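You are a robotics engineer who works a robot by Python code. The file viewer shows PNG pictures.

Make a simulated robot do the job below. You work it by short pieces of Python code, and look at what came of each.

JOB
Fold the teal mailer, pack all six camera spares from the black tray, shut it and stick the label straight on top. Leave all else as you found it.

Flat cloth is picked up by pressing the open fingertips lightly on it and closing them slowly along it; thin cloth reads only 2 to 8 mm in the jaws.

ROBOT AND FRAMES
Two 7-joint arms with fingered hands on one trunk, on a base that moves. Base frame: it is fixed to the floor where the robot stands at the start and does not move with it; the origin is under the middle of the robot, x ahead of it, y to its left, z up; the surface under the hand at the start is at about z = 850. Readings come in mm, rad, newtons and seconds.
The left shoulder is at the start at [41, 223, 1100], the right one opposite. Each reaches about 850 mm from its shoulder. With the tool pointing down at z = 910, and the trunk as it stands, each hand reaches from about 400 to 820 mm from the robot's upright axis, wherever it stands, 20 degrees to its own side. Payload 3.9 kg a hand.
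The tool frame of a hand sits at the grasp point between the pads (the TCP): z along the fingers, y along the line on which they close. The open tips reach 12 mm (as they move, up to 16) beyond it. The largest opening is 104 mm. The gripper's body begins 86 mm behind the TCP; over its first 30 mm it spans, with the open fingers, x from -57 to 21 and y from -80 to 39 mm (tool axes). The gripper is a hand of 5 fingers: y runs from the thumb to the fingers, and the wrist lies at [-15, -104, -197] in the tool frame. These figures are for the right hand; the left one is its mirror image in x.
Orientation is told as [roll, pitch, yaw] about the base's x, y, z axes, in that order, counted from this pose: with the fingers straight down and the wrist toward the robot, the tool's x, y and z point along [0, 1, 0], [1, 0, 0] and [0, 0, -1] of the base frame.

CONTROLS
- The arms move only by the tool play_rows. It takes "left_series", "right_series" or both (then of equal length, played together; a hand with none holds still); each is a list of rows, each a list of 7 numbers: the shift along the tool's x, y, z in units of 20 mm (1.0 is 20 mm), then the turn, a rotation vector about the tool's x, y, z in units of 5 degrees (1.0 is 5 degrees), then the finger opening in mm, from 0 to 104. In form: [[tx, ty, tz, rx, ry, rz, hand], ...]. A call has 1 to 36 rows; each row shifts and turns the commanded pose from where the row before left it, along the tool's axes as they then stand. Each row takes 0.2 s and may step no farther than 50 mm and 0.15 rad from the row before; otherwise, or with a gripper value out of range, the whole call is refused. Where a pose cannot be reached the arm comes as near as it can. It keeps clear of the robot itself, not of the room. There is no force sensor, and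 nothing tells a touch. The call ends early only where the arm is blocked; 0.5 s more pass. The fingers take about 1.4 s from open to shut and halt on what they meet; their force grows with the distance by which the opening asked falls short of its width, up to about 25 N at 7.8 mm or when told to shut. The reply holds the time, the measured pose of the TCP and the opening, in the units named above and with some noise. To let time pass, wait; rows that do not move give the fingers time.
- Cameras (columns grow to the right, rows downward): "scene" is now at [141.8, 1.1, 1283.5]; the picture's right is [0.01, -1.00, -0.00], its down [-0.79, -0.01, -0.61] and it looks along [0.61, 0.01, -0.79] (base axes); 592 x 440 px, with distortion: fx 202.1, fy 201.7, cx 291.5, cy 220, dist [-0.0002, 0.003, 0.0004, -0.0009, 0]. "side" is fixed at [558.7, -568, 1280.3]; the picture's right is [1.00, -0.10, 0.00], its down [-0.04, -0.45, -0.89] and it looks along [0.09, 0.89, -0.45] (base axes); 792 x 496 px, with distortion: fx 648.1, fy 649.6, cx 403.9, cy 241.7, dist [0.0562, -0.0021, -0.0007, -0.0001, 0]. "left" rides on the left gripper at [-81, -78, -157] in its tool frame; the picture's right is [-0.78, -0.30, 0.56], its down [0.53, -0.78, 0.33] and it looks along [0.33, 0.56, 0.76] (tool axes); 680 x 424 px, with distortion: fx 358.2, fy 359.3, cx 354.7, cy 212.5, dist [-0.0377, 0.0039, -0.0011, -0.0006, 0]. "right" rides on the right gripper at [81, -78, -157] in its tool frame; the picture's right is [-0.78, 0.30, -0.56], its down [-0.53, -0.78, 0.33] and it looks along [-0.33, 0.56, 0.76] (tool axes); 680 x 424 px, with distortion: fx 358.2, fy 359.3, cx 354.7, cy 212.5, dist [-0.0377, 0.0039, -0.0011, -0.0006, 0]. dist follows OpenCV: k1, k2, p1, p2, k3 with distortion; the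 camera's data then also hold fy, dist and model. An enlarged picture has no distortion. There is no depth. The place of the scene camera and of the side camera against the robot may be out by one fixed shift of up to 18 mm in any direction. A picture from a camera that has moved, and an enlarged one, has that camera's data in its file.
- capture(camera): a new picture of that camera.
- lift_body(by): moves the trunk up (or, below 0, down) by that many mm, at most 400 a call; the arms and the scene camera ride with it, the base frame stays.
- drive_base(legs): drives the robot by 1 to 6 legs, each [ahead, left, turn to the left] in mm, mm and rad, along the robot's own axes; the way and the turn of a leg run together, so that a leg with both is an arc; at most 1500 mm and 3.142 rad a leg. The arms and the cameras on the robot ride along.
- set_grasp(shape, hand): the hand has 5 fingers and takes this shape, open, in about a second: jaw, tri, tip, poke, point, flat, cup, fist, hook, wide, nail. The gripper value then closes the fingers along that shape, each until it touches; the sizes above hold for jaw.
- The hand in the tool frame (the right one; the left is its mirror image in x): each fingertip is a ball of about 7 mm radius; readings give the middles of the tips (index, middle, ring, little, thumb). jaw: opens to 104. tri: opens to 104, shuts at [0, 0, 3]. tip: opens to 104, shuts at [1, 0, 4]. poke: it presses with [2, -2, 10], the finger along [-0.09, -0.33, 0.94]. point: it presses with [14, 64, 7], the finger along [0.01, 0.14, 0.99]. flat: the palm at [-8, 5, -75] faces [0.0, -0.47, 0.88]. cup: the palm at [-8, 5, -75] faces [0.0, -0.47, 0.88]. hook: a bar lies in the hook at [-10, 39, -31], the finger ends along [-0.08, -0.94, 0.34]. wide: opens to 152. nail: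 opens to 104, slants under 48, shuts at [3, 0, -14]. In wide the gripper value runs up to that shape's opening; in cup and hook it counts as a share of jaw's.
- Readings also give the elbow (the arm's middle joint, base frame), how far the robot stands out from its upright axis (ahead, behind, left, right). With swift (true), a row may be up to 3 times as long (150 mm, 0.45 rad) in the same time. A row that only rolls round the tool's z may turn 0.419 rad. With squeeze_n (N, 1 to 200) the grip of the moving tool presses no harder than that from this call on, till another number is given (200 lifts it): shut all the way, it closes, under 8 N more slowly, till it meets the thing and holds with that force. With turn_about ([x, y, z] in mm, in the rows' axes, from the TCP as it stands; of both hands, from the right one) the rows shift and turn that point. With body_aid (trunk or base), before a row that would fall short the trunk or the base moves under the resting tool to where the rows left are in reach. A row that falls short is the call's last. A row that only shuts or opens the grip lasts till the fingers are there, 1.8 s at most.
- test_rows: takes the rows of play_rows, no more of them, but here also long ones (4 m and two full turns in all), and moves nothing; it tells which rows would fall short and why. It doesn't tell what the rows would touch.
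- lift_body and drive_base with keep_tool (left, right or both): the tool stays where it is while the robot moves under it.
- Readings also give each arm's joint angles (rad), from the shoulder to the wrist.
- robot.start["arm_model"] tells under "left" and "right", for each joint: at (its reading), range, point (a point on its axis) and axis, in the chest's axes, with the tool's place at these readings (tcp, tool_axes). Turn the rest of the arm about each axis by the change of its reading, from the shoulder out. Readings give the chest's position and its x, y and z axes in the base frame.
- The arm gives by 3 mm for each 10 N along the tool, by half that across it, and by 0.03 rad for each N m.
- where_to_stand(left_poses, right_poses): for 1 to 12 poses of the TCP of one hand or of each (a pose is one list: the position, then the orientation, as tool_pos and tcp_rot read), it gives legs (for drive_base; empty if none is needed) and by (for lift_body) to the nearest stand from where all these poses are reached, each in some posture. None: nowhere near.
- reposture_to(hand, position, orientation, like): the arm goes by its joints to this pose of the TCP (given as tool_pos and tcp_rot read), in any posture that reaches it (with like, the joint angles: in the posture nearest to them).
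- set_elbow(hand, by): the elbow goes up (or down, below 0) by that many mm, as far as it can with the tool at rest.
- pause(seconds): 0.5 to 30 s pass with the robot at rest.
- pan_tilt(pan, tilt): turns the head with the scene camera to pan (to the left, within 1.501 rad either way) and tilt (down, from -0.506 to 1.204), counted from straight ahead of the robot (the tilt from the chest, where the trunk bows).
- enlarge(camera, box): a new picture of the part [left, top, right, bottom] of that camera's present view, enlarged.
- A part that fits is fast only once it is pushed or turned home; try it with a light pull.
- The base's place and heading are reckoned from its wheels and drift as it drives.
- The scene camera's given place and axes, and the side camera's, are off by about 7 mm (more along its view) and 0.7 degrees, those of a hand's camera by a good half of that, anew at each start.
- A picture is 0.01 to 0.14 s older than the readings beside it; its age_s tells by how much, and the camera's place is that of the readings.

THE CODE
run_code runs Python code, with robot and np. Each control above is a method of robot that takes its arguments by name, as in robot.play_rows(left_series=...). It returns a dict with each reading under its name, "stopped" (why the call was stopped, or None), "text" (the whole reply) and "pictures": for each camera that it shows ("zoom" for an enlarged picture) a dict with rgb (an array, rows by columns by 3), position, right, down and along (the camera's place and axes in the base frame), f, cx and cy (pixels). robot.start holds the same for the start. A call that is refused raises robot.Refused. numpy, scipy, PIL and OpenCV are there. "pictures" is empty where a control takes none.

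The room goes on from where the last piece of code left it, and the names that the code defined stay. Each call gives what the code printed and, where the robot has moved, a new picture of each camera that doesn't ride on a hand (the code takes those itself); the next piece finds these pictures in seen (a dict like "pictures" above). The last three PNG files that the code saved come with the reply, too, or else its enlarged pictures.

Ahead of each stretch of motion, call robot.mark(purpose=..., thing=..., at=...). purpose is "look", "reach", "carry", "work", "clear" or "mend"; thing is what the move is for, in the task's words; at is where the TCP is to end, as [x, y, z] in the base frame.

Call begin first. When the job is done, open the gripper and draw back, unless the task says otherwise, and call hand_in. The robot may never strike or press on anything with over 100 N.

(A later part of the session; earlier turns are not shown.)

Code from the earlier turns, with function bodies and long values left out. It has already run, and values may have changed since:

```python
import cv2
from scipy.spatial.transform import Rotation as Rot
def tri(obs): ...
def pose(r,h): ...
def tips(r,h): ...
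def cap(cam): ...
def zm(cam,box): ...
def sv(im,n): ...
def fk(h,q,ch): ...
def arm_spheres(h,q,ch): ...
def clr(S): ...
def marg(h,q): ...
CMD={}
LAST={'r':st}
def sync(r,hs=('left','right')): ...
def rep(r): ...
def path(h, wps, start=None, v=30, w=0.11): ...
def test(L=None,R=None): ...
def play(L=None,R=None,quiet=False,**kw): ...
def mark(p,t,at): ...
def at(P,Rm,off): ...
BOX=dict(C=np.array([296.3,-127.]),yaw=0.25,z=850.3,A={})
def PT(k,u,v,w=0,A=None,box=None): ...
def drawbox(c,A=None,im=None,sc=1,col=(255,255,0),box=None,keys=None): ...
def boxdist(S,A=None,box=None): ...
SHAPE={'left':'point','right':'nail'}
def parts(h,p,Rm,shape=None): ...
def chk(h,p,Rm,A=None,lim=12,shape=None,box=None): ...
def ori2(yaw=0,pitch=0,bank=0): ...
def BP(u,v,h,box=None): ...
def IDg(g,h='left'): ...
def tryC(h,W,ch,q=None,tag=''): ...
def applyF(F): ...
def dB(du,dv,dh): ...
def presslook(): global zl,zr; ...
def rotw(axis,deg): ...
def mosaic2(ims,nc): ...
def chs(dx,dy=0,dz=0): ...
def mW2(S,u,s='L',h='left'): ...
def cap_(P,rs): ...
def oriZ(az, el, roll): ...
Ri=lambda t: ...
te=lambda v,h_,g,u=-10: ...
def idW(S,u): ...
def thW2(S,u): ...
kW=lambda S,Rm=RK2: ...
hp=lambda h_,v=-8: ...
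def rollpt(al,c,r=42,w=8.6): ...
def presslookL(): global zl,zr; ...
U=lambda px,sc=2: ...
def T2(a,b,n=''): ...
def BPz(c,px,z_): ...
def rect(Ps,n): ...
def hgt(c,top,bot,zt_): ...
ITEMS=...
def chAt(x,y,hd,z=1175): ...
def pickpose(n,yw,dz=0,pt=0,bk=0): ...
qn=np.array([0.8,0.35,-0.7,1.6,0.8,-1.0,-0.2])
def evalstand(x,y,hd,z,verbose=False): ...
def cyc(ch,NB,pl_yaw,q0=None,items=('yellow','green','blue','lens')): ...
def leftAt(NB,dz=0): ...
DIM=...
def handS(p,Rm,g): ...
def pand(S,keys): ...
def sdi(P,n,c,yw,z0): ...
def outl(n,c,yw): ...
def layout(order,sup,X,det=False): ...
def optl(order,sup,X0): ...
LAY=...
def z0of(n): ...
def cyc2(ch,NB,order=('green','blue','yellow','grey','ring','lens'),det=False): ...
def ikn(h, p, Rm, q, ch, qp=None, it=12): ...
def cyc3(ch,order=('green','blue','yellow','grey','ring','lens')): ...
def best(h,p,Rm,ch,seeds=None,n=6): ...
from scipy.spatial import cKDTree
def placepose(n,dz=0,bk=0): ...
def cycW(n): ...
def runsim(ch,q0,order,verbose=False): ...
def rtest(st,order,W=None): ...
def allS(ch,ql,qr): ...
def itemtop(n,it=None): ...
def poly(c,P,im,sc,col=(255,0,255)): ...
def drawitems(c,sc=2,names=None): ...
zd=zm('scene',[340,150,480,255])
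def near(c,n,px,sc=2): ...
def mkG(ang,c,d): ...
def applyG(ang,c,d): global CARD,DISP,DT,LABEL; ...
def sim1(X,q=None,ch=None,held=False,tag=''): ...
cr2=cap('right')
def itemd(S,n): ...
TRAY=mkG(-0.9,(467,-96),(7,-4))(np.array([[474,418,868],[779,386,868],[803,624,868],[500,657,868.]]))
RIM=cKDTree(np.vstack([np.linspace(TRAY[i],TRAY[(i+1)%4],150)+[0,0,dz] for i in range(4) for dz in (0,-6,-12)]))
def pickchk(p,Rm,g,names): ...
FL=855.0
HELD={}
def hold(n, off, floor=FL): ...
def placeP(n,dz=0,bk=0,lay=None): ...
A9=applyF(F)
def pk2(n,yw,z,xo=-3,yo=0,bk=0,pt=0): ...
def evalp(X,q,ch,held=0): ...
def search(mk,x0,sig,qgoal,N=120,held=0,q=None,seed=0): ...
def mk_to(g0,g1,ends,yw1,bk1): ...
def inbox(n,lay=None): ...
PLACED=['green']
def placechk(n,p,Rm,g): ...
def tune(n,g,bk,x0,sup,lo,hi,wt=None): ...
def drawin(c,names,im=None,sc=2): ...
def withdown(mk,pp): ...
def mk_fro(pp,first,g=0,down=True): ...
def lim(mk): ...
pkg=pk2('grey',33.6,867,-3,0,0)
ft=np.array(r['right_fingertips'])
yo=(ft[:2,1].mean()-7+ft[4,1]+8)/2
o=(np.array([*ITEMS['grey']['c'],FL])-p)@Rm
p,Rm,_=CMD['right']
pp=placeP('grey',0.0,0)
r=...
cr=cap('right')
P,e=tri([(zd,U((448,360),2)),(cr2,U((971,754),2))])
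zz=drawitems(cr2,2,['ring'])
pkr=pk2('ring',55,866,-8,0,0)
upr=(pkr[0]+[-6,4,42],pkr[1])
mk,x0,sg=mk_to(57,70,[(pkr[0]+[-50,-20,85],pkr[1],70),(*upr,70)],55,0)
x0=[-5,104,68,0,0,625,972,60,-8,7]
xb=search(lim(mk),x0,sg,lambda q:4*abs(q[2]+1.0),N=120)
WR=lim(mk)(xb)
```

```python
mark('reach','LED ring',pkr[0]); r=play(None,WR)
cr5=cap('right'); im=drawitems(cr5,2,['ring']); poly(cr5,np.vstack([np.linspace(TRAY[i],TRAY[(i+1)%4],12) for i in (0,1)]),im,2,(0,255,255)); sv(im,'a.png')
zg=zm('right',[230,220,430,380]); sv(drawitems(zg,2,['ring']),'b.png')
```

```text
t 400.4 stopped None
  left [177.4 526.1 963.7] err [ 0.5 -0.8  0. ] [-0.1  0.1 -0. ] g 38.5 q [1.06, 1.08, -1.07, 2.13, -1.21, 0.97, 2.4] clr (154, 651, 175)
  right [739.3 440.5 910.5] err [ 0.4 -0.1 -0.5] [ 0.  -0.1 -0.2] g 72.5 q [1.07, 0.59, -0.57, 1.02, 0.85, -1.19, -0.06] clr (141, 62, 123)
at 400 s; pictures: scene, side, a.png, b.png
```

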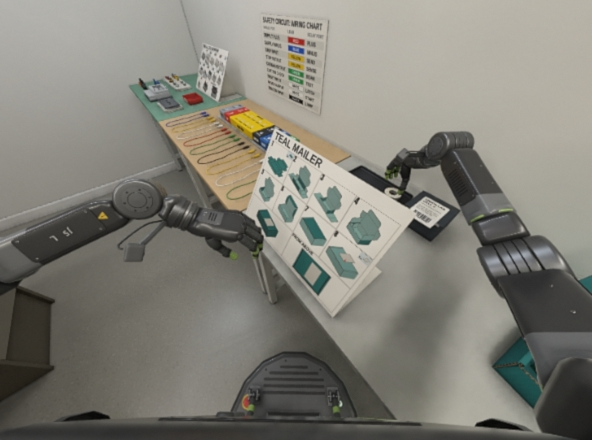

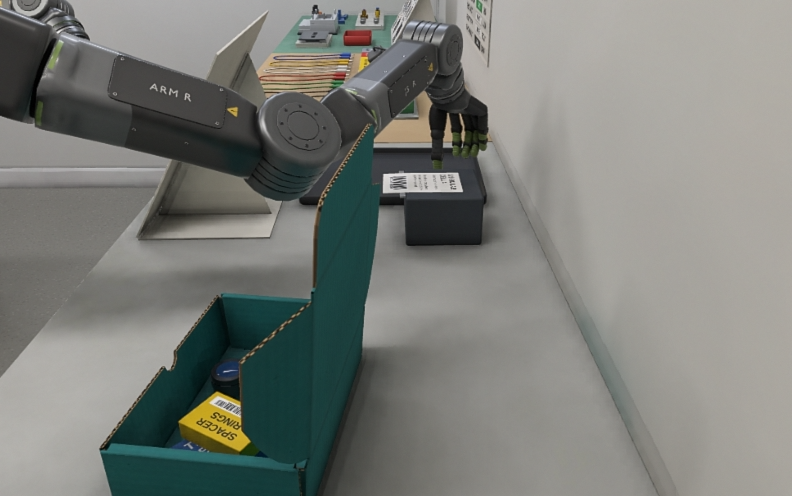

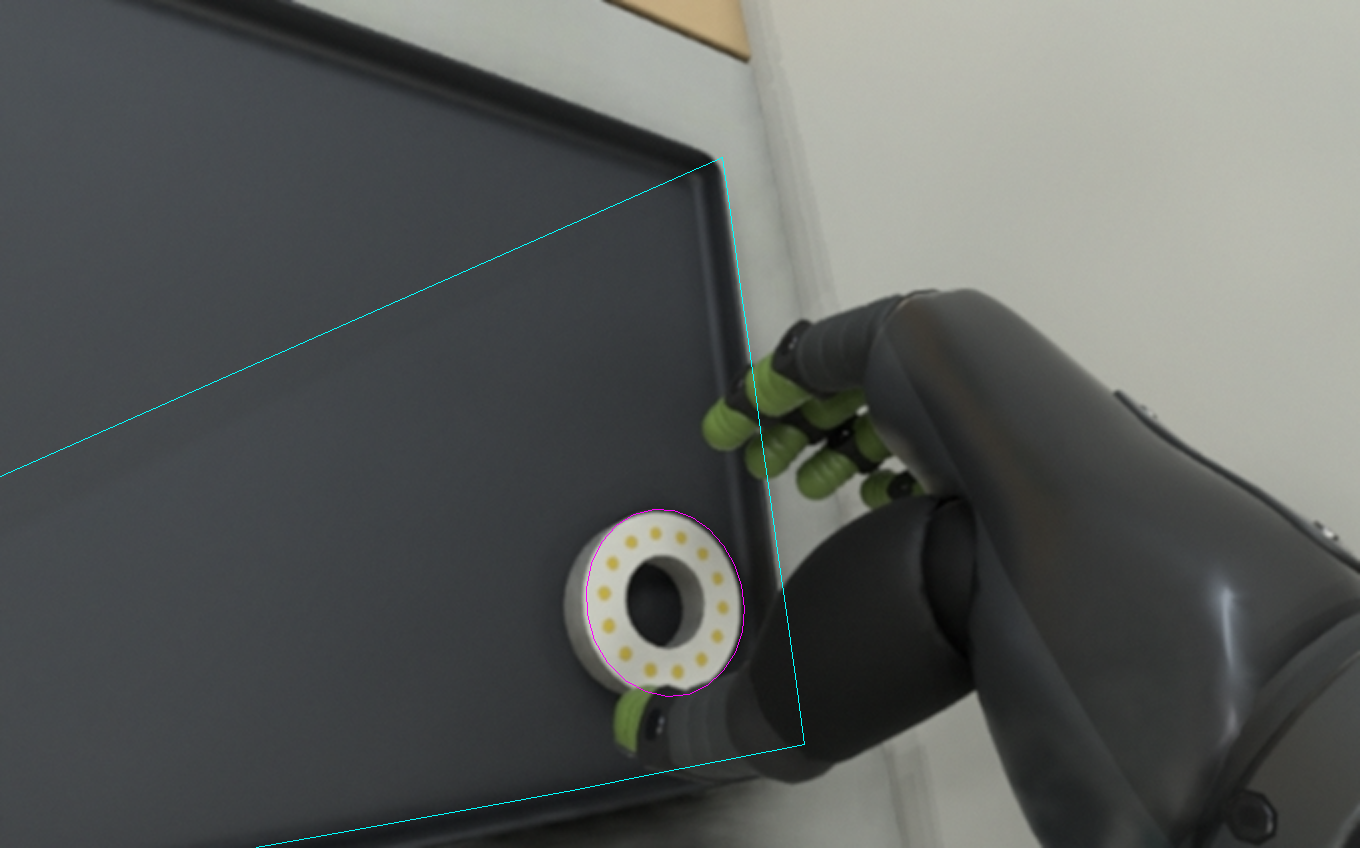

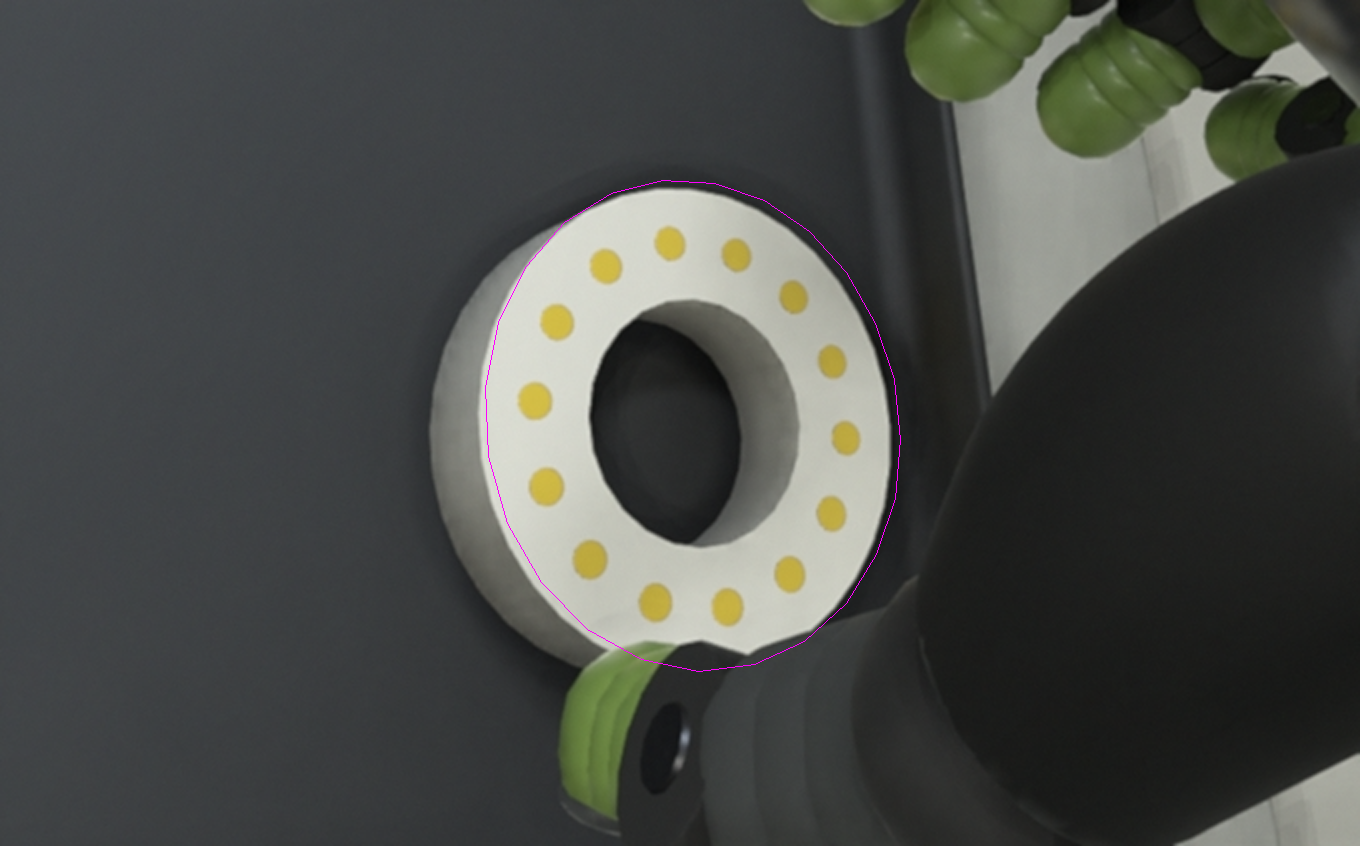

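```python
P,e=tri([(zg,U((695,423),2)),(cr2,U((972.8,752.8),2))]); print(P,e)
for zt in (868,869.5,871):
    a=BPz(zg,(479,410),zt); print(zt,'dia',np.linalg.norm(a-BPz(zg,(891,440),zt)).round(1),[(zb_,np.linalg.norm((BPz(zg,(430,430),zb_)-a)[:2]).round(1)) for zb_ in (853,854,855,856,857)])
print('rim top',[BPz(zg,px,869).round(1) for px in [(944,110),(984,395)]],'foot',[BPz(zg,px,855).round(1) for px in [(858,40),(880,300)]]); print(TRAY.round(1))
print('near rim',[BPz(cr5,px,869).round(1) for px in [(400,822),(600,785)]])
```

```text
[751.135 431.56  868.1  ] [0.5, 0.5]
868 dia 57.5 [(853, np.float64(0.5)), (854, np.float64(0.3)), (855, np.float64(0.6)), (856, np.float64(1.0)), (857, np.float64(1.4))]
869.5 dia 57.1 [(853, np.float64(1.2)), (854, np.float64(0.7)), (855, np.float64(0.4)), (856, np.float64(0.4)), (857, np.float64(0.8))]
871 dia 56.7 [(853, np.float64(1.9)), (854, np.float64(1.4)), (855, np.float64(1.0)), (856, np.float64(0.6)), (857, np.float64(0.3))]
rim top [array([799.8, 467.1, 869. ]), array([795.3, 427.8, 869. ])] foot [array([798.5, 481.8, 855. ]), array([792.2, 443.7, 855. ])]
[[489.1 413.8 868. ]
 [793.5 377.  868. ]
 [821.3 614.6 868. ]
 [518.8 652.4 868. ]]
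near rim [array([666.6, 392.4, 869. ]), array([718.4, 386. , 869. ])]
at 400 s; pictures: none, as the robot has not moved
```

```python
TRAY[1:3,0]-=4.2; RIM=cKDTree(np.vstack([np.linspace(TRAY[i],TRAY[(i+1)%4],150)+[0,0,dz] for i in range(4) for dz in (1,-5,-11)]))
ITEMS['ring'].update(c=[751.0,431.6],top=868.3,w=57.4,l=57.4); B=[]
for yw in (54,58,62,66):
    for xo in (-6,-8):
        pk_=pk2('ring',yw,866,xo,0,4); P_=parts('right',*pk_,'j66')
        o={k:round(float((RIM.query(S[:,:3])[0]-S[:,3]).min()),1) for k,S in P_.items() if k!='body'}; d=pickchk(*pk_,66,['ring'])
        print(yw,xo,o,d); B.append((min(o.values()),yw,xo))
_,yw,xo=max(B); pkr=pk2('ring',yw,865.2,xo,0,4); print(yw,xo,pkr[0])
WR=path('right',[(pkr[0]+[-1,1,20],pkr[1],66,1.7),(*pkr,66,2)]); sim1(WR)
r=play(None,WR); err=pose(r,'right')[0]-pkr[0]
if not r['stopped'] and np.abs(err).max()<3: r=play(None,[[*pkr,0]],squeeze_n=10)
ft=np.array(r['right_fingertips']); print(ft.tolist(),tips(r,'right').round(1))
cr=cap('right'); sv(drawitems(cr,2,['ring']),'a.png')
```

```text
54 -6 {'index': 27.3, 'mid': 11.2, 'ring': -1.4, 'little': 9.1, 'thumb': 7.8} {'ring': 4.5, 'rim': -6.4, 'disp': 20}
54 -8 {'index': 29.0, 'mid': 12.9, 'ring': 0.2, 'little': 8.4, 'thumb': 8.8} {'ring': 4.4, 'rim': -4.8, 'disp': 21}
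58 -6 {'index': 30.1, 'mid': 13.7, 'ring': 0.3, 'little': 8.5, 'thumb': 6.2} {'ring': 4.5, 'rim': -4.7, 'disp': 18}
58 -8 {'index': 31.9, 'mid': 15.4, 'ring': 1.9, 'little': 7.9, 'thumb': 7.1} {'ring': 4.4, 'rim': -3.1, 'disp': 19}
62 -6 {'index': 33.0, 'mid': 16.2, 'ring': 2.1, 'little': 7.9, 'thumb': 4.8} {'ring': 4.5, 'rim': -2.9, 'disp': 16}
62 -8 {'index': 34.9, 'mid': 18.1, 'ring': 3.8, 'little': 7.4, 'thumb': 5.5} {'ring': 4.4, 'rim': -1.2, 'disp': 17}
66 -6 {'index': 35.9, 'mid': 18.9, 'ring': 4.1, 'little': 7.3, 'thumb': 3.5} {'ring': 4.5, 'rim': -1.5, 'disp': 15}
66 -8 {'index': 37.8, 'mid': 20.8, 'ring': 6.0, 'little': 7.1, 'thumb': 4.1} {'ring': 4.4, 'rim': -0.9, 'disp': 16}
66 -8 [743.901 434.761 868.751]
 rows 4 marg (0.71, 3, 3) card (128, 2) box (999,) disp 16 table 75 err 0 dq 0.24 elbow [ 492.  138. 1047.] [ 1.09  0.54 -0.53  0.74  1.06 -1.12 -0.47]
t 402.6 stopped None
  left [177.7 526.3 963.5] err [ 0.8 -0.6 -0.2] [-0.1  0.1 -0. ] g 38.5 q [1.06, 1.08, -1.07, 2.13, -1.21, 0.97, 2.4] clr (153, 651, 175)
  right [743.8 433.  869. ] err [-0.1 -1.8  0.2] [ 0.3 -0.1 -0.3] g 69.0 q [1.07, 0.55, -0.51, 0.79, 1.05, -1.13, -0.44] clr (133, 51, 77)
t 403.9 stopped None
  left [177.8 526.4 963.5] err [ 0.9 -0.5 -0.2] [-0.1  0.1 -0. ] g 38.5 q [1.06, 1.08, -1.07, 2.13, -1.21, 0.97, 2.4] clr (153, 651, 175)
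  right [743.8 433.3 868.8] err [-0.1 -1.5  0. ] [ 0.3 -0.1 -0.3] g 52.1 q [1.07, 0.55, -0.51, 0.78, 1.05, -1.13, -0.44] clr (133, 51, 77)
[[6.3, 27.7, 5.2], [-10.2, 30.5, 4.1], [-27.5, 24.0, 0.5], [-43.1, 42.8, -12.7], [-1.0, -37.4, 2.8]] [[749.1 461.3 864.2]
 [765.4 457.1 864.1]
 [778.6 443.9 866.5]
 [801.4 454.2 878.7]
 [729.2 398.9 865.7]]
at 404 s; pictures: scene, side, a.png
```

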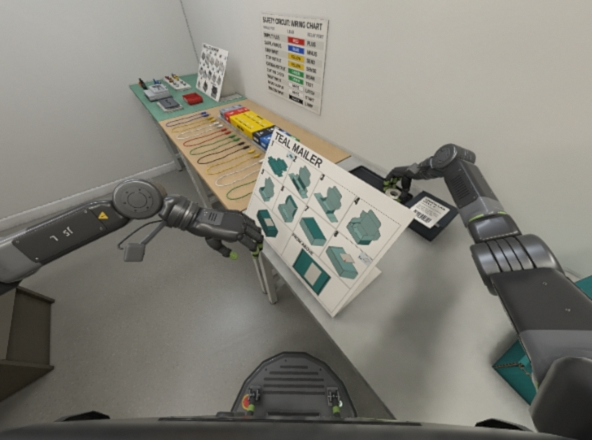

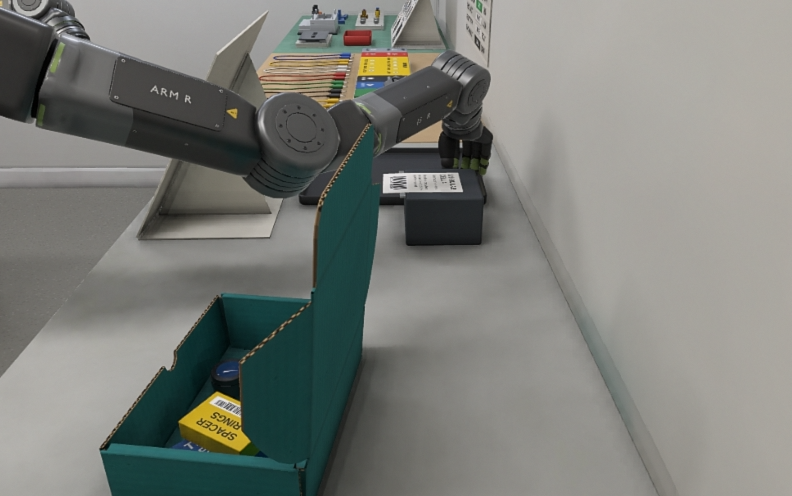

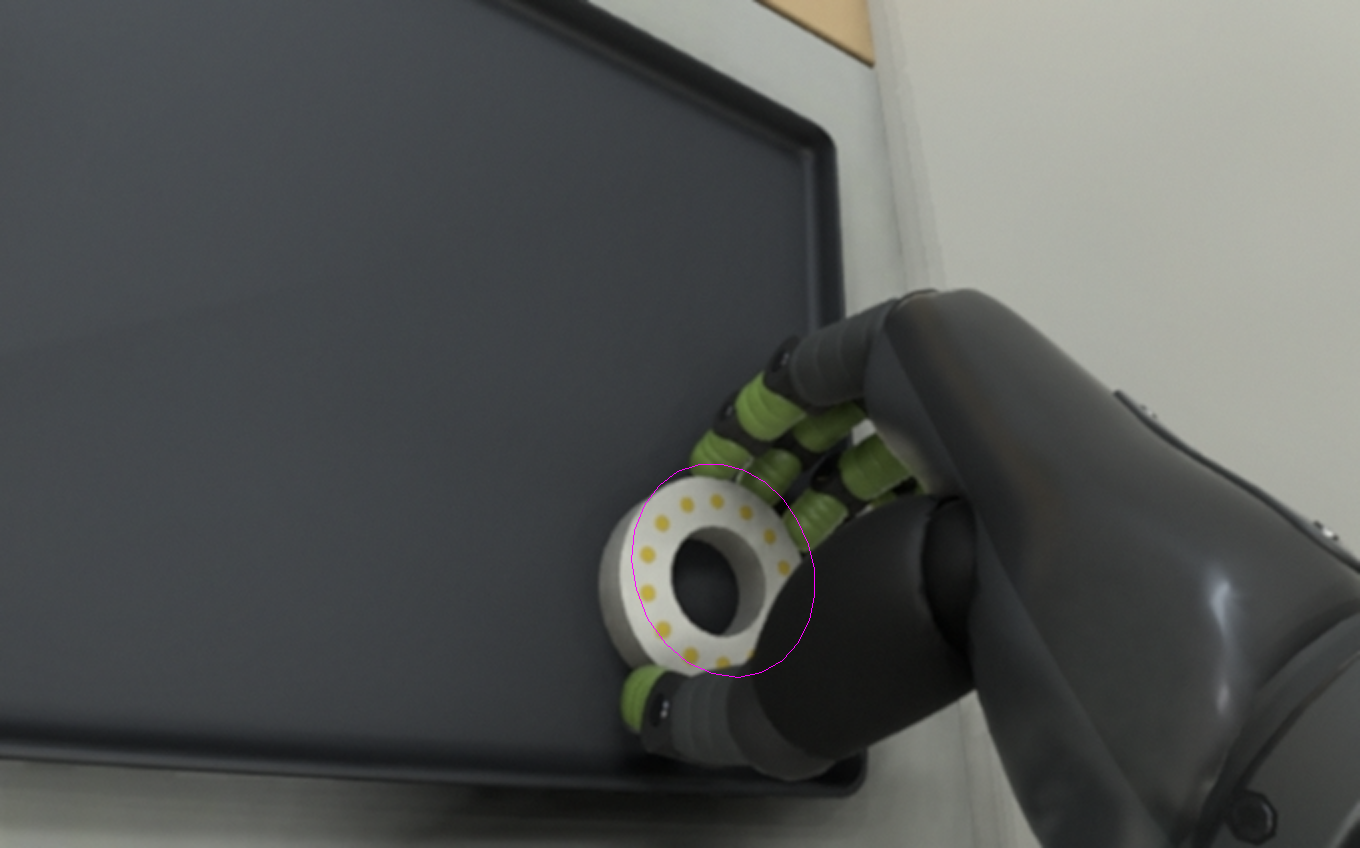

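```python
p,Rm=pose(r,'right'); c_=BPz(cr,(718,580),868.3); c_[2]=854.4; o=(c_-p)@Rm; HELD.update(n='ring',off=o); print(o)
DIM['ring']=(57.4,57.4,14,1,10); DIM['grey']=(44,44,22,0,12)
LAY['ring']=(-12,-41,70,'yellow'); pp=placeP('ring',0.3,4); print(pp[0],placechk('ring',*pp,68))
p,Rm,_=CMD['right']
mk,x0,sg=mk_fro(pp,[(p+[-3,3,34],Rm,0,2),(p+[-40,-8,88],Rm,0)])
x0=[-5,106,66,0,0,640,975,62,-8,7]
xb=search(lim(mk),x0,sg,lambda q:25*max(0,0.3-marg('right',q).min()),held=56,N=110); WR=lim(mk)(xb)
q=sim1([[w[0],w[1],56] for w in WR]); test(None,WR)
print([(round(w[0][0]),round(w[0][1]),round(w[0][2])) for w in WR])
```

```text
[-6.53  -4.153 13.957]
[ 445.5   -132.872  904.678] {'green': 27.7, 'blue': 22.4, 'yellow': 11.2, 'lens': 35.5, 'grey': 12.4, 'ext': [[-41.0, -70.0], [17.0, -12.0]], 'iR': 19.5}
[-5.0, 102.0, 68.0, -2.0, -3.0, 619.0, 977.0, 57.0, -15.0, 8.0] {'s': 13.71, 'm': 0.2, 'card': 73.0, 'box': 20.0, 'disp': 20.0, 'tab': 64.0, 'dq': 0.32, 'q2': 1.23, 'q': [-0.82, 0.36, 1.54, 2.0, 1.62, -1.71, -0.87]}
 rows 22 marg (0.2, 3, 13) card (73, 6) box (23, 'iR', 21) disp 20 table 64 err 0 dq 0.32 elbow [ 138. -194.  977.] [-0.82  0.36  1.54  2.    1.62 -1.71 -0.87]
every row is in reach
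right fingertips at the last pose, as now bent (base frame): [[454.0, -106.0, 900.0], [470.0, -113.0, 900.0], [480.0, -128.0, 903.0], [504.0, -121.0, 915.0], [423.0, -164.0, 902.0]]
[(743, 437, 880), (741, 438, 901), (724, 434, 936), (697, 423, 960), (669, 399, 969), (641, 364, 975), (618, 329, 977), (598, 295, 976), (581, 259, 974), (565, 222, 970), (550, 185, 967), (535, 146, 962), (522, 107, 958), (508, 69, 955), (495, 30, 952), (481, -13, 951), (467, -57, 950), (455, -96, 948), (448, -121, 945), (446, -133, 923), (446, -133, 911), (446, -133, 905)]
at 404 s; pictures: scene, side
```

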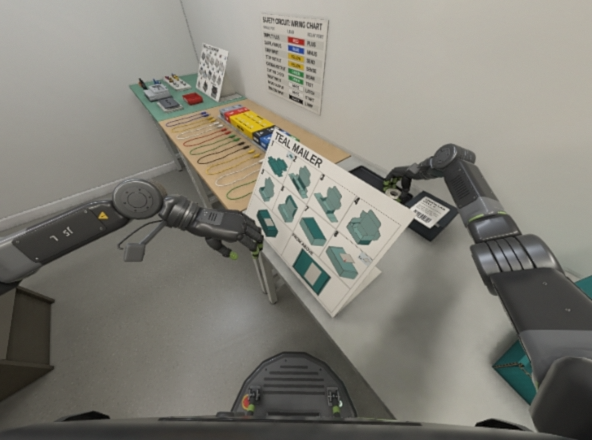

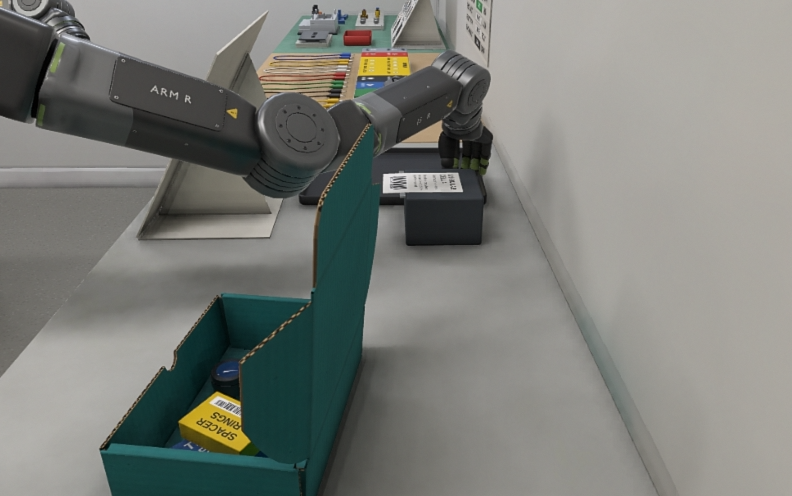

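```python
mark('carry','LED ring',pp[0])
r=play(None,WR); print(r['right_fingertips'])
if not r['stopped'] and r['right_grip_width']>35:
    r=play(None,[[*pp,73]]); PLACED.append('ring')
cr=cap('right'); sv(drawin(cr,PLACED),'a.png'); print(r['right_fingertips'])
```

```text
t 408.8 stopped None
  left [177.2 525.1 965.1] err [ 0.3 -1.8  1.4] [0. 0. 0.] g 38.5 q [1.06, 1.08, -1.07, 2.13, -1.21, 0.97, 2.4] clr (155, 652, 999)
  right [ 442.6 -133.6  906.7] err [-2.9 -0.7  2. ] [ 0.1  0.1 -0.3] g 45.7 q [-0.77, 0.35, 1.56, 2.01, 1.6, -1.77, -0.87] clr (271, 316, 87)
[[6.5, 25.6, 3.9], [-11.2, 28.1, 3.0], [-27.2, 23.8, 0.1], [-41.8, 40.0, -12.7], [0.3, -36.4, 2.8]]
t 411.0 stopped None
  left [177.5 524.8 965.1] err [ 0.6 -2.1  1.4] [0. 0. 0.] g 38.5 q [1.06, 1.08, -1.07, 2.13, -1.21, 0.97, 2.4] clr (155, 652, 999)
  right [ 442.9 -133.1  904.5] err [-2.6 -0.2 -0.2] [ 0.1  0.3 -0.3] g 73.9 q [-0.77, 0.35, 1.56, 2.0, 1.59, -1.77, -0.87] clr (271, 315, 87)
[[5.7, 42.9, 3.7], [-11.1, 44.6, 4.0], [-28.3, 43.9, -0.8], [-43.0, 45.6, -13.3], [-0.4, -44.4, 3.9]]
at 411 s; pictures: scene, side, a.png
```

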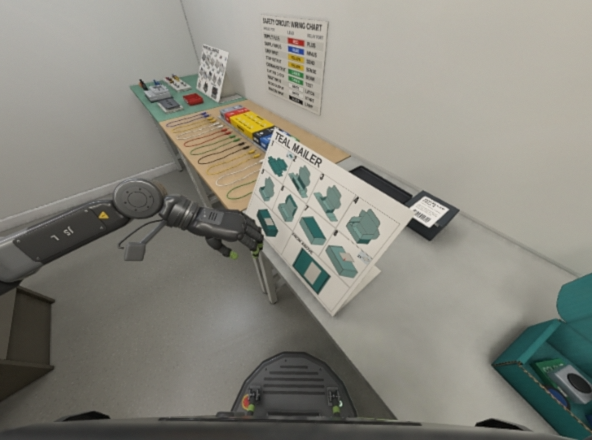

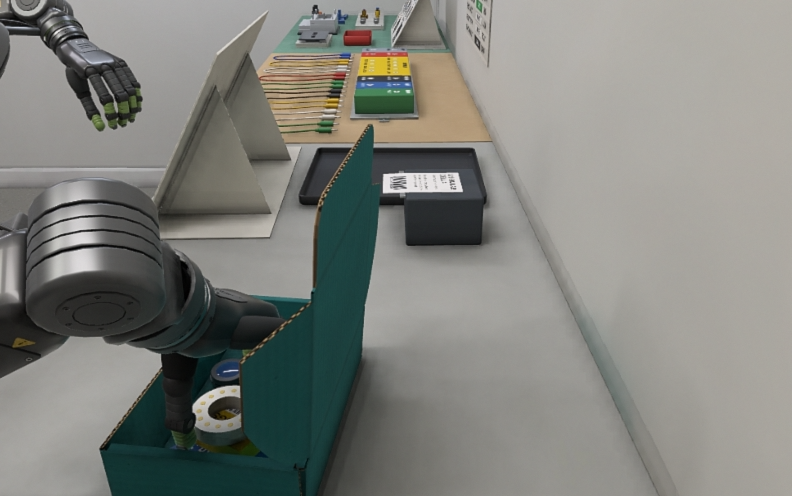

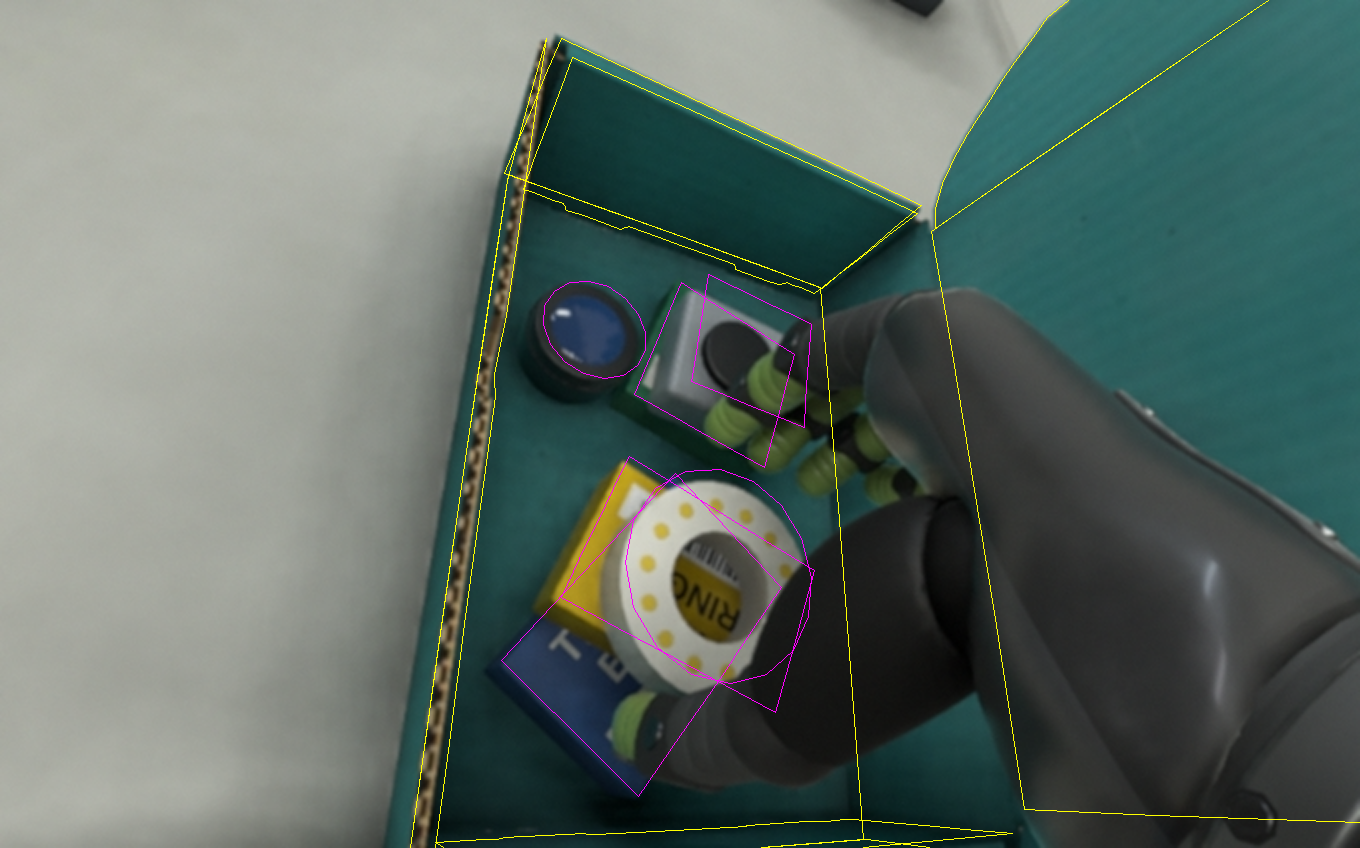

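```python
A9.update(wL=0,tuck=0)
def bo(yaw,pitch=0,bank=0): return ori2(BOX['yaw']+yaw,pitch,bank)
def alpha(A): return 180-A['back']-A['lid']
def lidA(al,**k): return {**A9,'lid':180-A9['back']-al,**k}
def wingP(s,sd,d,th,A,gap=0): return PT('w'+sd,138.5+s,(101.3+d)*(1 if sd=='L' else -1),-8.35-gap,{**A,'w'+sd:th})
def idx(h,P,Rm,g=104): return at(P,Rm,IDg(g,h)),Rm
def tuckP(th,t=36,v=-20,A=None): return PT('tuck',282.5+t,v,0,{**(A or A9),'tuck':th})
RLw=lambda:bo(-28,-8,-10); RRw=lambda:bo(28,-8,10)
def closekeys():
    L=[idx('left',wingP(95,'L',44,0,A9,12)+[0,0,50],RLw()),idx('left',wingP(95,'L',44,0,A9,4),RLw()),idx('left',wingP(95,'L',40,50,A9),RLw()),idx('left',wingP(95,'L',36,100,A9),RLw()),
       idx('left',wingP(95,'L',32,90,lidA(60)),RLw()),idx('left',wingP(95,'L',32,90,lidA(33)),RLw()),idx('left',BP(50,125,130),bo(-40,0,0)),idx('left',BP(84,65,45),bo(-40,0,0))]
    R=[(tuckP(0)+[0,0,45],bo(0,-15)),(tuckP(0),bo(0,-15)),(tuckP(50),bo(0,-48)),(tuckP(105),bo(0,-85)),(tuckP(60),bo(0,-55)),(tuckP(60,95),bo(10,-45)),idx('right',wingP(95,'R',45,31,A9,25),RRw()),idx('right',wingP(95,'R',32,90,A9),RRw()),
       idx('right',wingP(95,'R',32,90,lidA(33)),RRw()),(BP(-60,-60,190),bo(10,-5)),(BP(-55,35,135),bo(10,-5)),(BP(-55,35,125),bo(10,-33)),(BP(-70,35,60),bo(10,-33))]
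    return L,R
L_,R_=closekeys()
print(np.round(bo(-28,-8,-10)@[15,-104,-197]),np.round(bo(28,-8,10)@[-15,-104,-197]))
for i,(p,Rm) in enumerate(L_[1:6]): print('L',chk('left',p,Rm,[A9,{**A9,'wL':50},{**A9,'wL':100},lidA(60,wL=90,wR=90,tuck=52),lidA(33,wL=90,wR=90,tuck=52)][i],10,'j104'))
print('L stop',chk('left',*L_[7],lidA(33,wL=90,wR=90,tuck=52),10,'j104'))
for th,i in ((0,1),(50,2),(105,3)): print('R',chk('right',*R_[i],{**A9,'tuck':th,'wL':46},10,'j3'))
ql=np.array(r['left_joint angles']); qr=np.array(r['right_joint angles'])
for st in [(-100,-60,-13,1176),(-70,-20,-13,1176),(-100,-90,-5,1176),(-130,-20,-13,1176),(-80,-50,-5,1176)]:
    ch=chAt(*st); print(st,'leg',round(np.hypot(st[0]-238,st[1]+203)))
    tryC('left',L_,ch,ql,'  L'); Rz=Rot.from_euler('z',st[2],degrees=True).as_matrix()
    tryC('right',[(np.array([st[0],st[1],0])+Rz@[380,-400,1030],ori2(st[2]+15,-10,0))]+R_,ch,qr,'  R')
```

```text
[-67. 121. 175.] [-115.  -78.  175.]
L ['index[14/20]-wL -4']
L ['index[20/20]-wL 0']
L ['index[20/20]-wL 0']
L ['index[20/20]-wL 0']
L ['index[13/20]-lid 10', 'index[20/20]-wL 0']
L stop ['index[15/20]-back -4', 'index[15/20]-lid -4']
R ['index[19/19]-tuck 1', 'mid[20/20]-tuck 1', 'ring[18/18]-tuck 1', 'little[14/15]-tuck -2', 'thumb[22/22]-tuck -1']
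R ['index[19/19]-tuck 0', 'mid[20/20]-tuck 0', 'ring[18/18]-tuck 1', 'little[15/15]-tuck 2', 'thumb[22/22]-tuck 0']
R ['index[19/19]-tuck -1', 'mid[20/20]-tuck -1', 'ring[18/18]-tuck 1', 'little[15/15]-tuck 6', 'thumb[22/22]-tuck 1']
(-100, -60, -13, 1176) leg 367
  L 0/0.03(6)/c43/t200 0/0.04(6)/c50/t200 0/0.04(6)/c53/t200 0/0.02(6)/c77/t200 23/0.01(2)/c81/t200 36/0.01(2)/c72/t173 0/0.20(2)/c72/t193 0/0.23(2)/c87/t108
  R 0/0.32(3)/c721/t200 256/0.01(1)/c494/t200 253/0.01(1)/c578/t200 247/0.01(1)/c508/t200 284/0.01(1)/c510/t200 256/0.01(1)/c504/t200 177/0.01(1)/c470/t200 5/0.01(1)/c481/t200 14/0.01(1)/c513/t200 5/0.01(1)/c498/t148 114/0.01(1)/c461/t200 232/0.01(1)/c470/t200 261/0.01(1)/c470/t200 284/0.01(1)/c473/t200
(-70, -20, -13, 1176) leg 358
  L 0/0.05(6)/c25/t200 0/0.06(6)/c74/t200 7/0.01(2)/c74/t200 30/0.01(2)/c91/t200 75/0.01(2)/c117/t200 0/0.07(2)/c61/t136 0/0.28(2)/c61/t193 0/0.27(2)/c68/t108
  R 0/0.32(3)/c673/t200 193/0.01(1)/c443/t200 190/0.01(1)/c517/t200 182/0.01(1)/c449/t200 232/0.01(1)/c452/t200 192/0.01(1)/c449/t200 109/0.01(1)/c413/t200 0/0.08(0)/c431/t200 0/0.03(1)/c501/t200 0/0.05(0)/c494/t143 54/0.01(1)/c407/t200 174/0.01(1)/c411/t200 203/0.01(1)/c416/t200 230/0.01(1)/c423/t200
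(-100, -90, -5, 1176) leg 356
  L 0/0.09(6)/c55/t200 0/0.10(6)/c36/t200 0/0.01(6)/c37/t200 0/0.01(6)/c65/t200 0/0.01(6)/c69/t178 0/0.01(6)/c64/t136 0/0.38(2)/c64/t193 0/0.39(6)/c90/t108
  R 0/0.32(3)/c729/t200 214/0.01(1)/c465/t200 210/0.01(1)/c540/t200 213/0.01(1)/c477/t200 255/0.01(1)/c480/t200 225/0.01(1)/c478/t200 145/0.01(1)/c441/t200 0/0.04(0)/c456/t200 0/0.06(0)/c501/t200 0/0.02(0)/c494/t143 82/0.01(1)/c430/t200 202/0.01(1)/c438/t200 239/0.01(1)/c446/t200 265/0.01(1)/c453/t200
(-130, -20, -13, 1176) leg 411
  L 0/0.03(6)/c43/t200 0/0.03(6)/c44/t200 0/0.03(6)/c49/t200 0/0.03(6)/c77/t200 11/0.01(2)/c76/t189 27/0.01(2)/c74/t162 0/0.24(2)/c74/t193 0/0.28(2)/c88/t108
  R 0/0.32(3)/c710/t200 249/0.01(1)/c482/t200 245/0.01(1)/c570/t200 224/0.01(1)/c489/t200 277/0.01(1)/c491/t200 231/0.01(1)/c484/t200 148/0.01(1)/c449/t200 22/0.01(1)/c463/t200 18/0.01(1)/c518/t200 0/0.01(1)/c494/t143 95/0.01(1)/c445/t200 211/0.01(1)/c452/t200 226/0.01(1)/c445/t200 248/0.01(1)/c447/t200
(-80, -50, -5, 1176) leg 353
  L 0/0.08(6)/c39/t200 0/0.08(6)/c56/t200 0/0.02(6)/c57/t200 0/0.02(6)/c78/t200 3/0.01(2)/c71/t180 21/0.01(2)/c71/t156 0/0.26(2)/c72/t193 0/0.27(2)/c89/t108
  R 0/0.32(3)/c686/t200 155/0.01(1)/c428/t200 152/0.01(1)/c483/t200 153/0.01(1)/c423/t200 206/0.01(1)/c427/t200 166/0.01(1)/c426/t200 84/0.01(1)/c391/t200 0/0.11(0)/c412/t200 0/0.14(0)/c501/t200 0/0.03(0)/c494/t143 30/0.01(1)/c384/t200 150/0.01(1)/c387/t200 186/0.01(1)/c396/t200 215/0.01(1)/c407/t200
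at 411 s; pictures: none, as the robot has not moved
```

```python
def idxoff(h,g=104): return IDg(g,h)
RLw=lambda:bo(-28,-2,-10); RRw=lambda:bo(28,-2,10)
def closekeys():
    L=[idx('left',wingP(105,'L',44,0,A9,12)+[0,0,50],RLw()),idx('left',wingP(105,'L',44,0,A9,4),RLw()),idx('left',wingP(100,'L',40,50,A9),RLw()),idx('left',wingP(95,'L',36,100,A9),RLw()),
       idx('left',wingP(95,'L',32,90,lidA(60)),RLw()),idx('left',wingP(95,'L',32,90,lidA(33)),RLw()),idx('left',BP(50,125,130),bo(-40,0,0)),idx('left',BP(84,65,50),bo(-40,8,0))]
    R=[(tuckP(0)+[0,0,45],bo(0,-15)),(tuckP(0),bo(0,-15)),(tuckP(50),bo(0,-48)),(tuckP(105),bo(0,-85)),(tuckP(60),bo(0,-55)),(tuckP(60,95),bo(10,-45)),idx('right',wingP(95,'R',45,31,A9,25),RRw()),idx('right',wingP(95,'R',32,90,A9),RRw()),
       idx('right',wingP(95,'R',32,90,lidA(33)),RRw()),(BP(-60,-60,190),bo(10,-5)),(BP(-55,35,135),bo(10,-5)),(BP(-55,35,125),bo(10,-33)),(BP(-70,35,60),bo(10,-33))]
    return L,R
L_,R_=closekeys()
for st in [(-100,-60,-13,1176),(-70,-20,-13,1176),(-100,-90,-5,1176),(-80,-50,-5,1176),(-60,-10,-20,1176)]:
    ch=chAt(*st); print(st,'leg',round(np.hypot(st[0]-238,st[1]+203)))
    for h,W in (('left',L_),('right',R_)):
        Q=best(h,*W[0],ch,[qn,[1.4,0.3,-0.5,1.2,0.5,-1.5,0.]])
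        if not Q: print('  none',h); continue
        q=max(Q,key=lambda q:min(marg(h,q).min(),clr(arm_spheres(h,q,ch))[0]/100)); print('  ',q.round(2),fk(h,q,ch)[2][3].round(0)); tryC(h,W,ch,q,'  '+h[0])
```

```text
(-100, -60, -13, 1176) leg 367
   [ 1.78  0.8  -1.62  1.14  1.91 -1.04 -0.14] [ 254.  314. 1217.]
  l 0/0.95(4)/c87/t200 0/0.93(2)/c57/t200 0/0.89(2)/c57/t200 0/0.87(2)/c64/t200 0/0.76(3)/c68/t183 0/0.68(3)/c62/t142 0/0.86(2)/c53/t193 0/0.79(2)/c56/t118
   [ 1.85 -0.02 -1.53  1.    0.96 -1.27  1.11] [ 186. -327. 1253.]
  r 0/0.38(1)/c350/t200 0/0.40(1)/c332/t200 0/0.50(1)/c293/t200 0/0.27(5)/c291/t51 0/0.48(1)/c290/t186 0/0.63(1)/c295/t200 0/0.67(2)/c358/t200 0/0.61(2)/c499/t200 0/0.51(2)/c490/t149 0/0.64(2)/c359/t200 0/0.37(1)/c256/t196 0/0.31(1)/c258/t167 0/0.25(1)/c257/t103
(-70, -20, -13, 1176) leg 358
   [ 1.82  0.8  -1.67  1.32  1.85 -0.98  0.04] [ 281.  356. 1225.]
  l 0/0.90(2)/c82/t200 0/0.86(2)/c51/t200 0/0.83(2)/c51/t200 0/0.81(2)/c57/t200 0/0.64(3)/c56/t183 0/0.57(3)/c48/t142 0/0.78(2)/c42/t193 0/0.73(2)/c39/t118
   [ 1.88  0.15 -1.58  1.25  0.99 -1.3   1.19] [ 200. -343. 1263.]
  r 0/0.56(1)/c350/t200 0/0.57(1)/c332/t200 0/0.55(5)/c293/t200 0/0.20(5)/c291/t50 0/0.48(5)/c290/t186 0/0.54(3)/c295/t200 0/0.57(2)/c358/t200 0/0.51(2)/c499/t200 0/0.40(2)/c490/t149 0/0.57(3)/c359/t200 0/0.49(1)/c256/t196 0/0.41(2)/c258/t167 0/0.31(2)/c257/t104
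(-100, -90, -5, 1176) leg 356
   [ 1.72  0.59 -1.51  0.92  1.93 -1.12 -0.3 ] [ 235.  271. 1208.]
  l 0/0.88(5)/c95/t200 0/0.96(4)/c65/t200 0/1.01(2)/c65/t200 0/0.98(2)/c71/t200 0/0.90(3)/c76/t183 0/0.82(3)/c71/t142 0/0.98(2)/c62/t193 0/0.85(1)/c66/t118
   [ 1.87  0.1  -1.57  1.13  0.95 -1.36  1.23] [ 216. -356. 1260.]
  r 0/0.50(1)/c350/t200 0/0.52(1)/c332/t200 0/0.48(5)/c293/t200 0/0.14(5)/c291/t51 0/0.41(5)/c290/t186 0/0.54(5)/c295/t200 0/0.64(2)/c358/t200 0/0.61(2)/c499/t200 0/0.52(3)/c490/t149 0/0.65(3)/c359/t200 0/0.46(1)/c256/t196 0/0.37(1)/c258/t167 0/0.31(1)/c257/t103
(-80, -50, -5, 1176) leg 353
   [ 1.79  0.6  -1.65  1.08  1.97 -1.01 -0.16] [ 252.  312. 1226.]
  l 0/0.89(4)/c93/t200 0/0.89(2)/c61/t200 0/0.84(2)/c61/t200 0/0.81(2)/c69/t200 0/0.75(2)/c70/t183 0/0.70(2)/c62/t142 0/0.80(2)/c55/t193 0/0.75(2)/c60/t118
   [ 1.91  0.25 -1.62  1.32  0.99 -1.36  1.28] [ 223. -363. 1269.]
  r 0/0.65(5)/c350/t200 0/0.67(1)/c332/t200 0/0.46(5)/c293/t200 0/0.09(5)/c291/t51 0/0.38(5)/c290/t186 0/0.50(3)/c295/t200 0/0.52(2)/c358/t200 0/0.49(2)/c499/t200 0/0.43(2)/c490/t149 0/0.52(3)/c359/t200 0/0.57(1)/c256/t196 0/0.41(2)/c258/t168 0/0.31(2)/c257/t104
(-60, -10, -20, 1176) leg 355
   [ 1.92  1.   -1.77  1.51  1.8  -0.95  0.16] [ 300.  379. 1230.]
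  l 0/0.80(2)/c81/t200 0/0.76(2)/c51/t200 0/0.74(2)/c52/t200 0/0.69(3)/c54/t200 0/0.50(3)/c49/t183 0/0.43(3)/c39/t142 0/0.68(2)/c35/t193 0/0.64(2)/c34/t118
   [ 1.9   0.03 -1.6   1.17  1.04 -1.22  1.14] [ 182. -326. 1269.]
  r 0/0.43(1)/c350/t200 0/0.45(1)/c332/t200 0/0.53(1)/c293/t200 0/0.26(5)/c291/t51 0/0.52(1)/c290/t186 0/0.59(3)/c295/t200 0/0.55(2)/c358/t200 0/0.46(2)/c499/t200 0/0.27(2)/c490/t149 0/0.48(2)/c359/t200 0/0.36(1)/c256/t196 0/0.28(1)/c258/t169 0/0.21(1)/c257/t105
at 411 s; pictures: none, as the robot has not moved
```

```python
p,Rm,_=CMD['right']
PRk=(np.array([488.,150,985]),ori2(72,-5,0))
WR=path('right',[(p+[0,0,25],Rm,73,1.2),(p+[2,20,52],Rm,73,1.3),(*PRk,60)],v=42); qr=sim1(WR); test(None,WR)
SHAPE['right']='j60'; ql=np.array(r['left_joint angles'])
x0,y0,h0=r['robot x, y, heading']; h0d=np.degrees(h0); print(x0,y0,h0d)
for x,y,hd in [(x0+(-100-x0)*t,y0+(-80-y0)*t,h0d) for t in (0,.25,.5,.75,1)]+[(-100,-80,a) for a in (35,25,15,5,-10)]:
    S=allS(chAt(x,y,hd,1174),ql,qr)
    print(round(x),round(y),round(hd),{h:(clr(S[h]),round(min(v[0] for v in boxdist(S[h],A9).values()))) for h in S})
```

```text
rows 10 marg (0.12, 3, 7) card (150, 9) box (21, 'iR', 0) disp 119 table 61 err 0 dq 0.13 elbow [ 333. -194. 1017.] [-0.54  0.94  0.96  2.39  1.47 -1.4  -0.12]
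every row is in reach
right fingertips at the last pose, as now bent (base frame): [[495.0, 193.0, 985.0], [512.0, 188.0, 985.0], [528.0, 183.0, 989.0], [542.0, 178.0, 1002.0], [474.0, 107.0, 978.0]]
23.8 199.9 46.29498984657052
24 200 46 {'left': ((111, 635, 116), 524), 'right': ((151, 291, 95), 34)}
-7 130 46 {'left': ((133, 661, 999), 478), 'right': ((195, 317, 95), 58)}
-38 60 46 {'left': ((154, 687, 999), 439), 'right': ((252, 344, 120), 54)}
-69 -10 46 {'left': ((175, 714, 999), 409), 'right': ((317, 370, 120), 53)}
-100 -80 46 {'left': ((209, 740, 999), 391), 'right': ((384, 397, 120), 55)}
-100 -80 35 {'left': ((175, 674, 999), 317), 'right': ((478, 407, 120), 59)}
-100 -80 25 {'left': ((174, 624, 130), 253), 'right': ((558, 431, 999), 93)}
-100 -80 15 {'left': ((146, 582, 112), 194), 'right': ((633, 470, 999), 164)}
-100 -80 5 {'left': ((112, 547, 98), 151), 'right': ((696, 523, 999), 241)}
-100 -80 -10 {'left': ((113, 472, 98), 115), 'right': ((730, 623, 999), 356)}
at 411 s; pictures: scene, side
```

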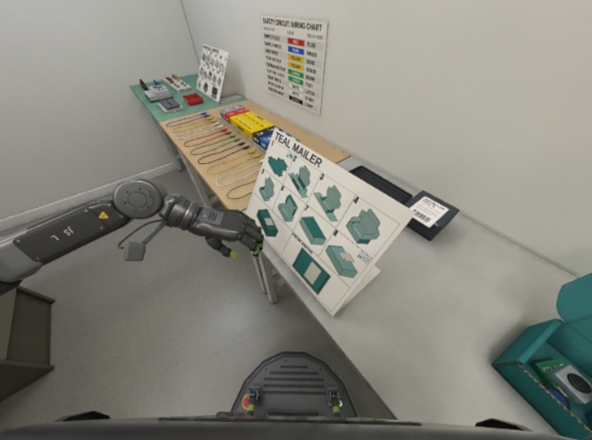

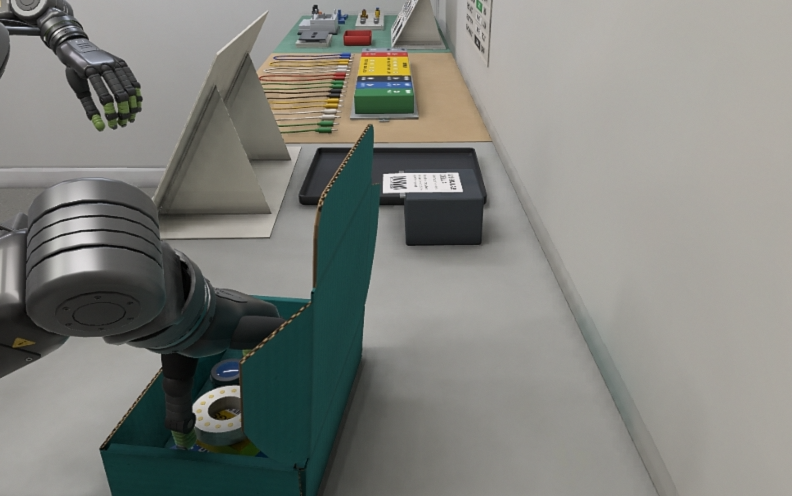

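```python
PRk=(np.array([500.,162,985]),ori2(78,-4,0))
WR=path('right',[(p+[0,0,25],Rm,73,1.2),(p+[2,20,52],Rm,73,1.3),(*PRk,60)],v=42); qr=sim1(WR)
mark('clear','LED ring, teal mailer',PRk[0]); r=play(None,WR)
crT=cap('right'); sv(drawitems(crT,2,['ring']),'b.png')
x0,y0,h0=r['robot x, y, heading']; d=np.array([-97-x0,-82-y0])
legs=[[float(d@[np.cos(h0),np.sin(h0)]),float(d@[-np.sin(h0),np.cos(h0)]),0],[0,0,float(np.radians(-10)-h0)]]; print(legs)
if not r['stopped'] and r['right_elbow'][2]>995:
    mark('reach','lid of the teal mailer',[120,-500,985])
    r=robot.drive_base(legs=legs); LAST['r']=r; sync(r); rep(r); print(r['robot x, y, heading'],r['chest position'])
    z=zm('scene',[190,115,370,255]); sv(drawbox(z,A9,sc=2),'a.png')
```

```text
rows 11 marg (0.17, 3, 7) card (145, 10) box (21, 'iR', 0) disp 105 table 60 err 0 dq 0.13 elbow [ 357. -191. 1036.] [-0.52  1.03  0.89  2.31  1.54 -1.36 -0.21]
t 413.7 stopped None
  left [176.9 526.8 964.1] err [ 0.  -0.1  0.4] [0. 0. 0.] g 38.5 q [1.06, 1.08, -1.07, 2.13, -1.21, 0.97, 2.4] clr (153, 650, 176)
  right [499.6 162.  985.1] err [-0.4  0.   0.1] [-0.4  0.2 -0.4] g 60.4 q [-0.53, 1.04, 0.92, 2.31, 1.55, -1.36, -0.2] clr (144, 271, 116)
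[[-287.2536389271061, -107.45043938084079, 0], [0, 0, -0.982532925199433]]
t 418.2 stopped None
  left [253.7 -32.2 964.1] err [0. 0. 0.] [0. 0. 0.] g 38.5 q [1.06, 1.08, -1.07, 2.13, -1.21, 0.97, 2.4] clr (119, 478, 174)
  right [ 133.1 -501.3  985.1] err [0. 0. 0.] [0. 0. 0.] g 60.4 q [-0.53, 1.03, 0.92, 2.31, 1.55, -1.36, -0.2] clr (736, 625, 999)
[-101.7, -86.8, -0.171] [-120.2, -83.4, 1172.7]
at 418 s; pictures: scene, side, b.png, a.png
```

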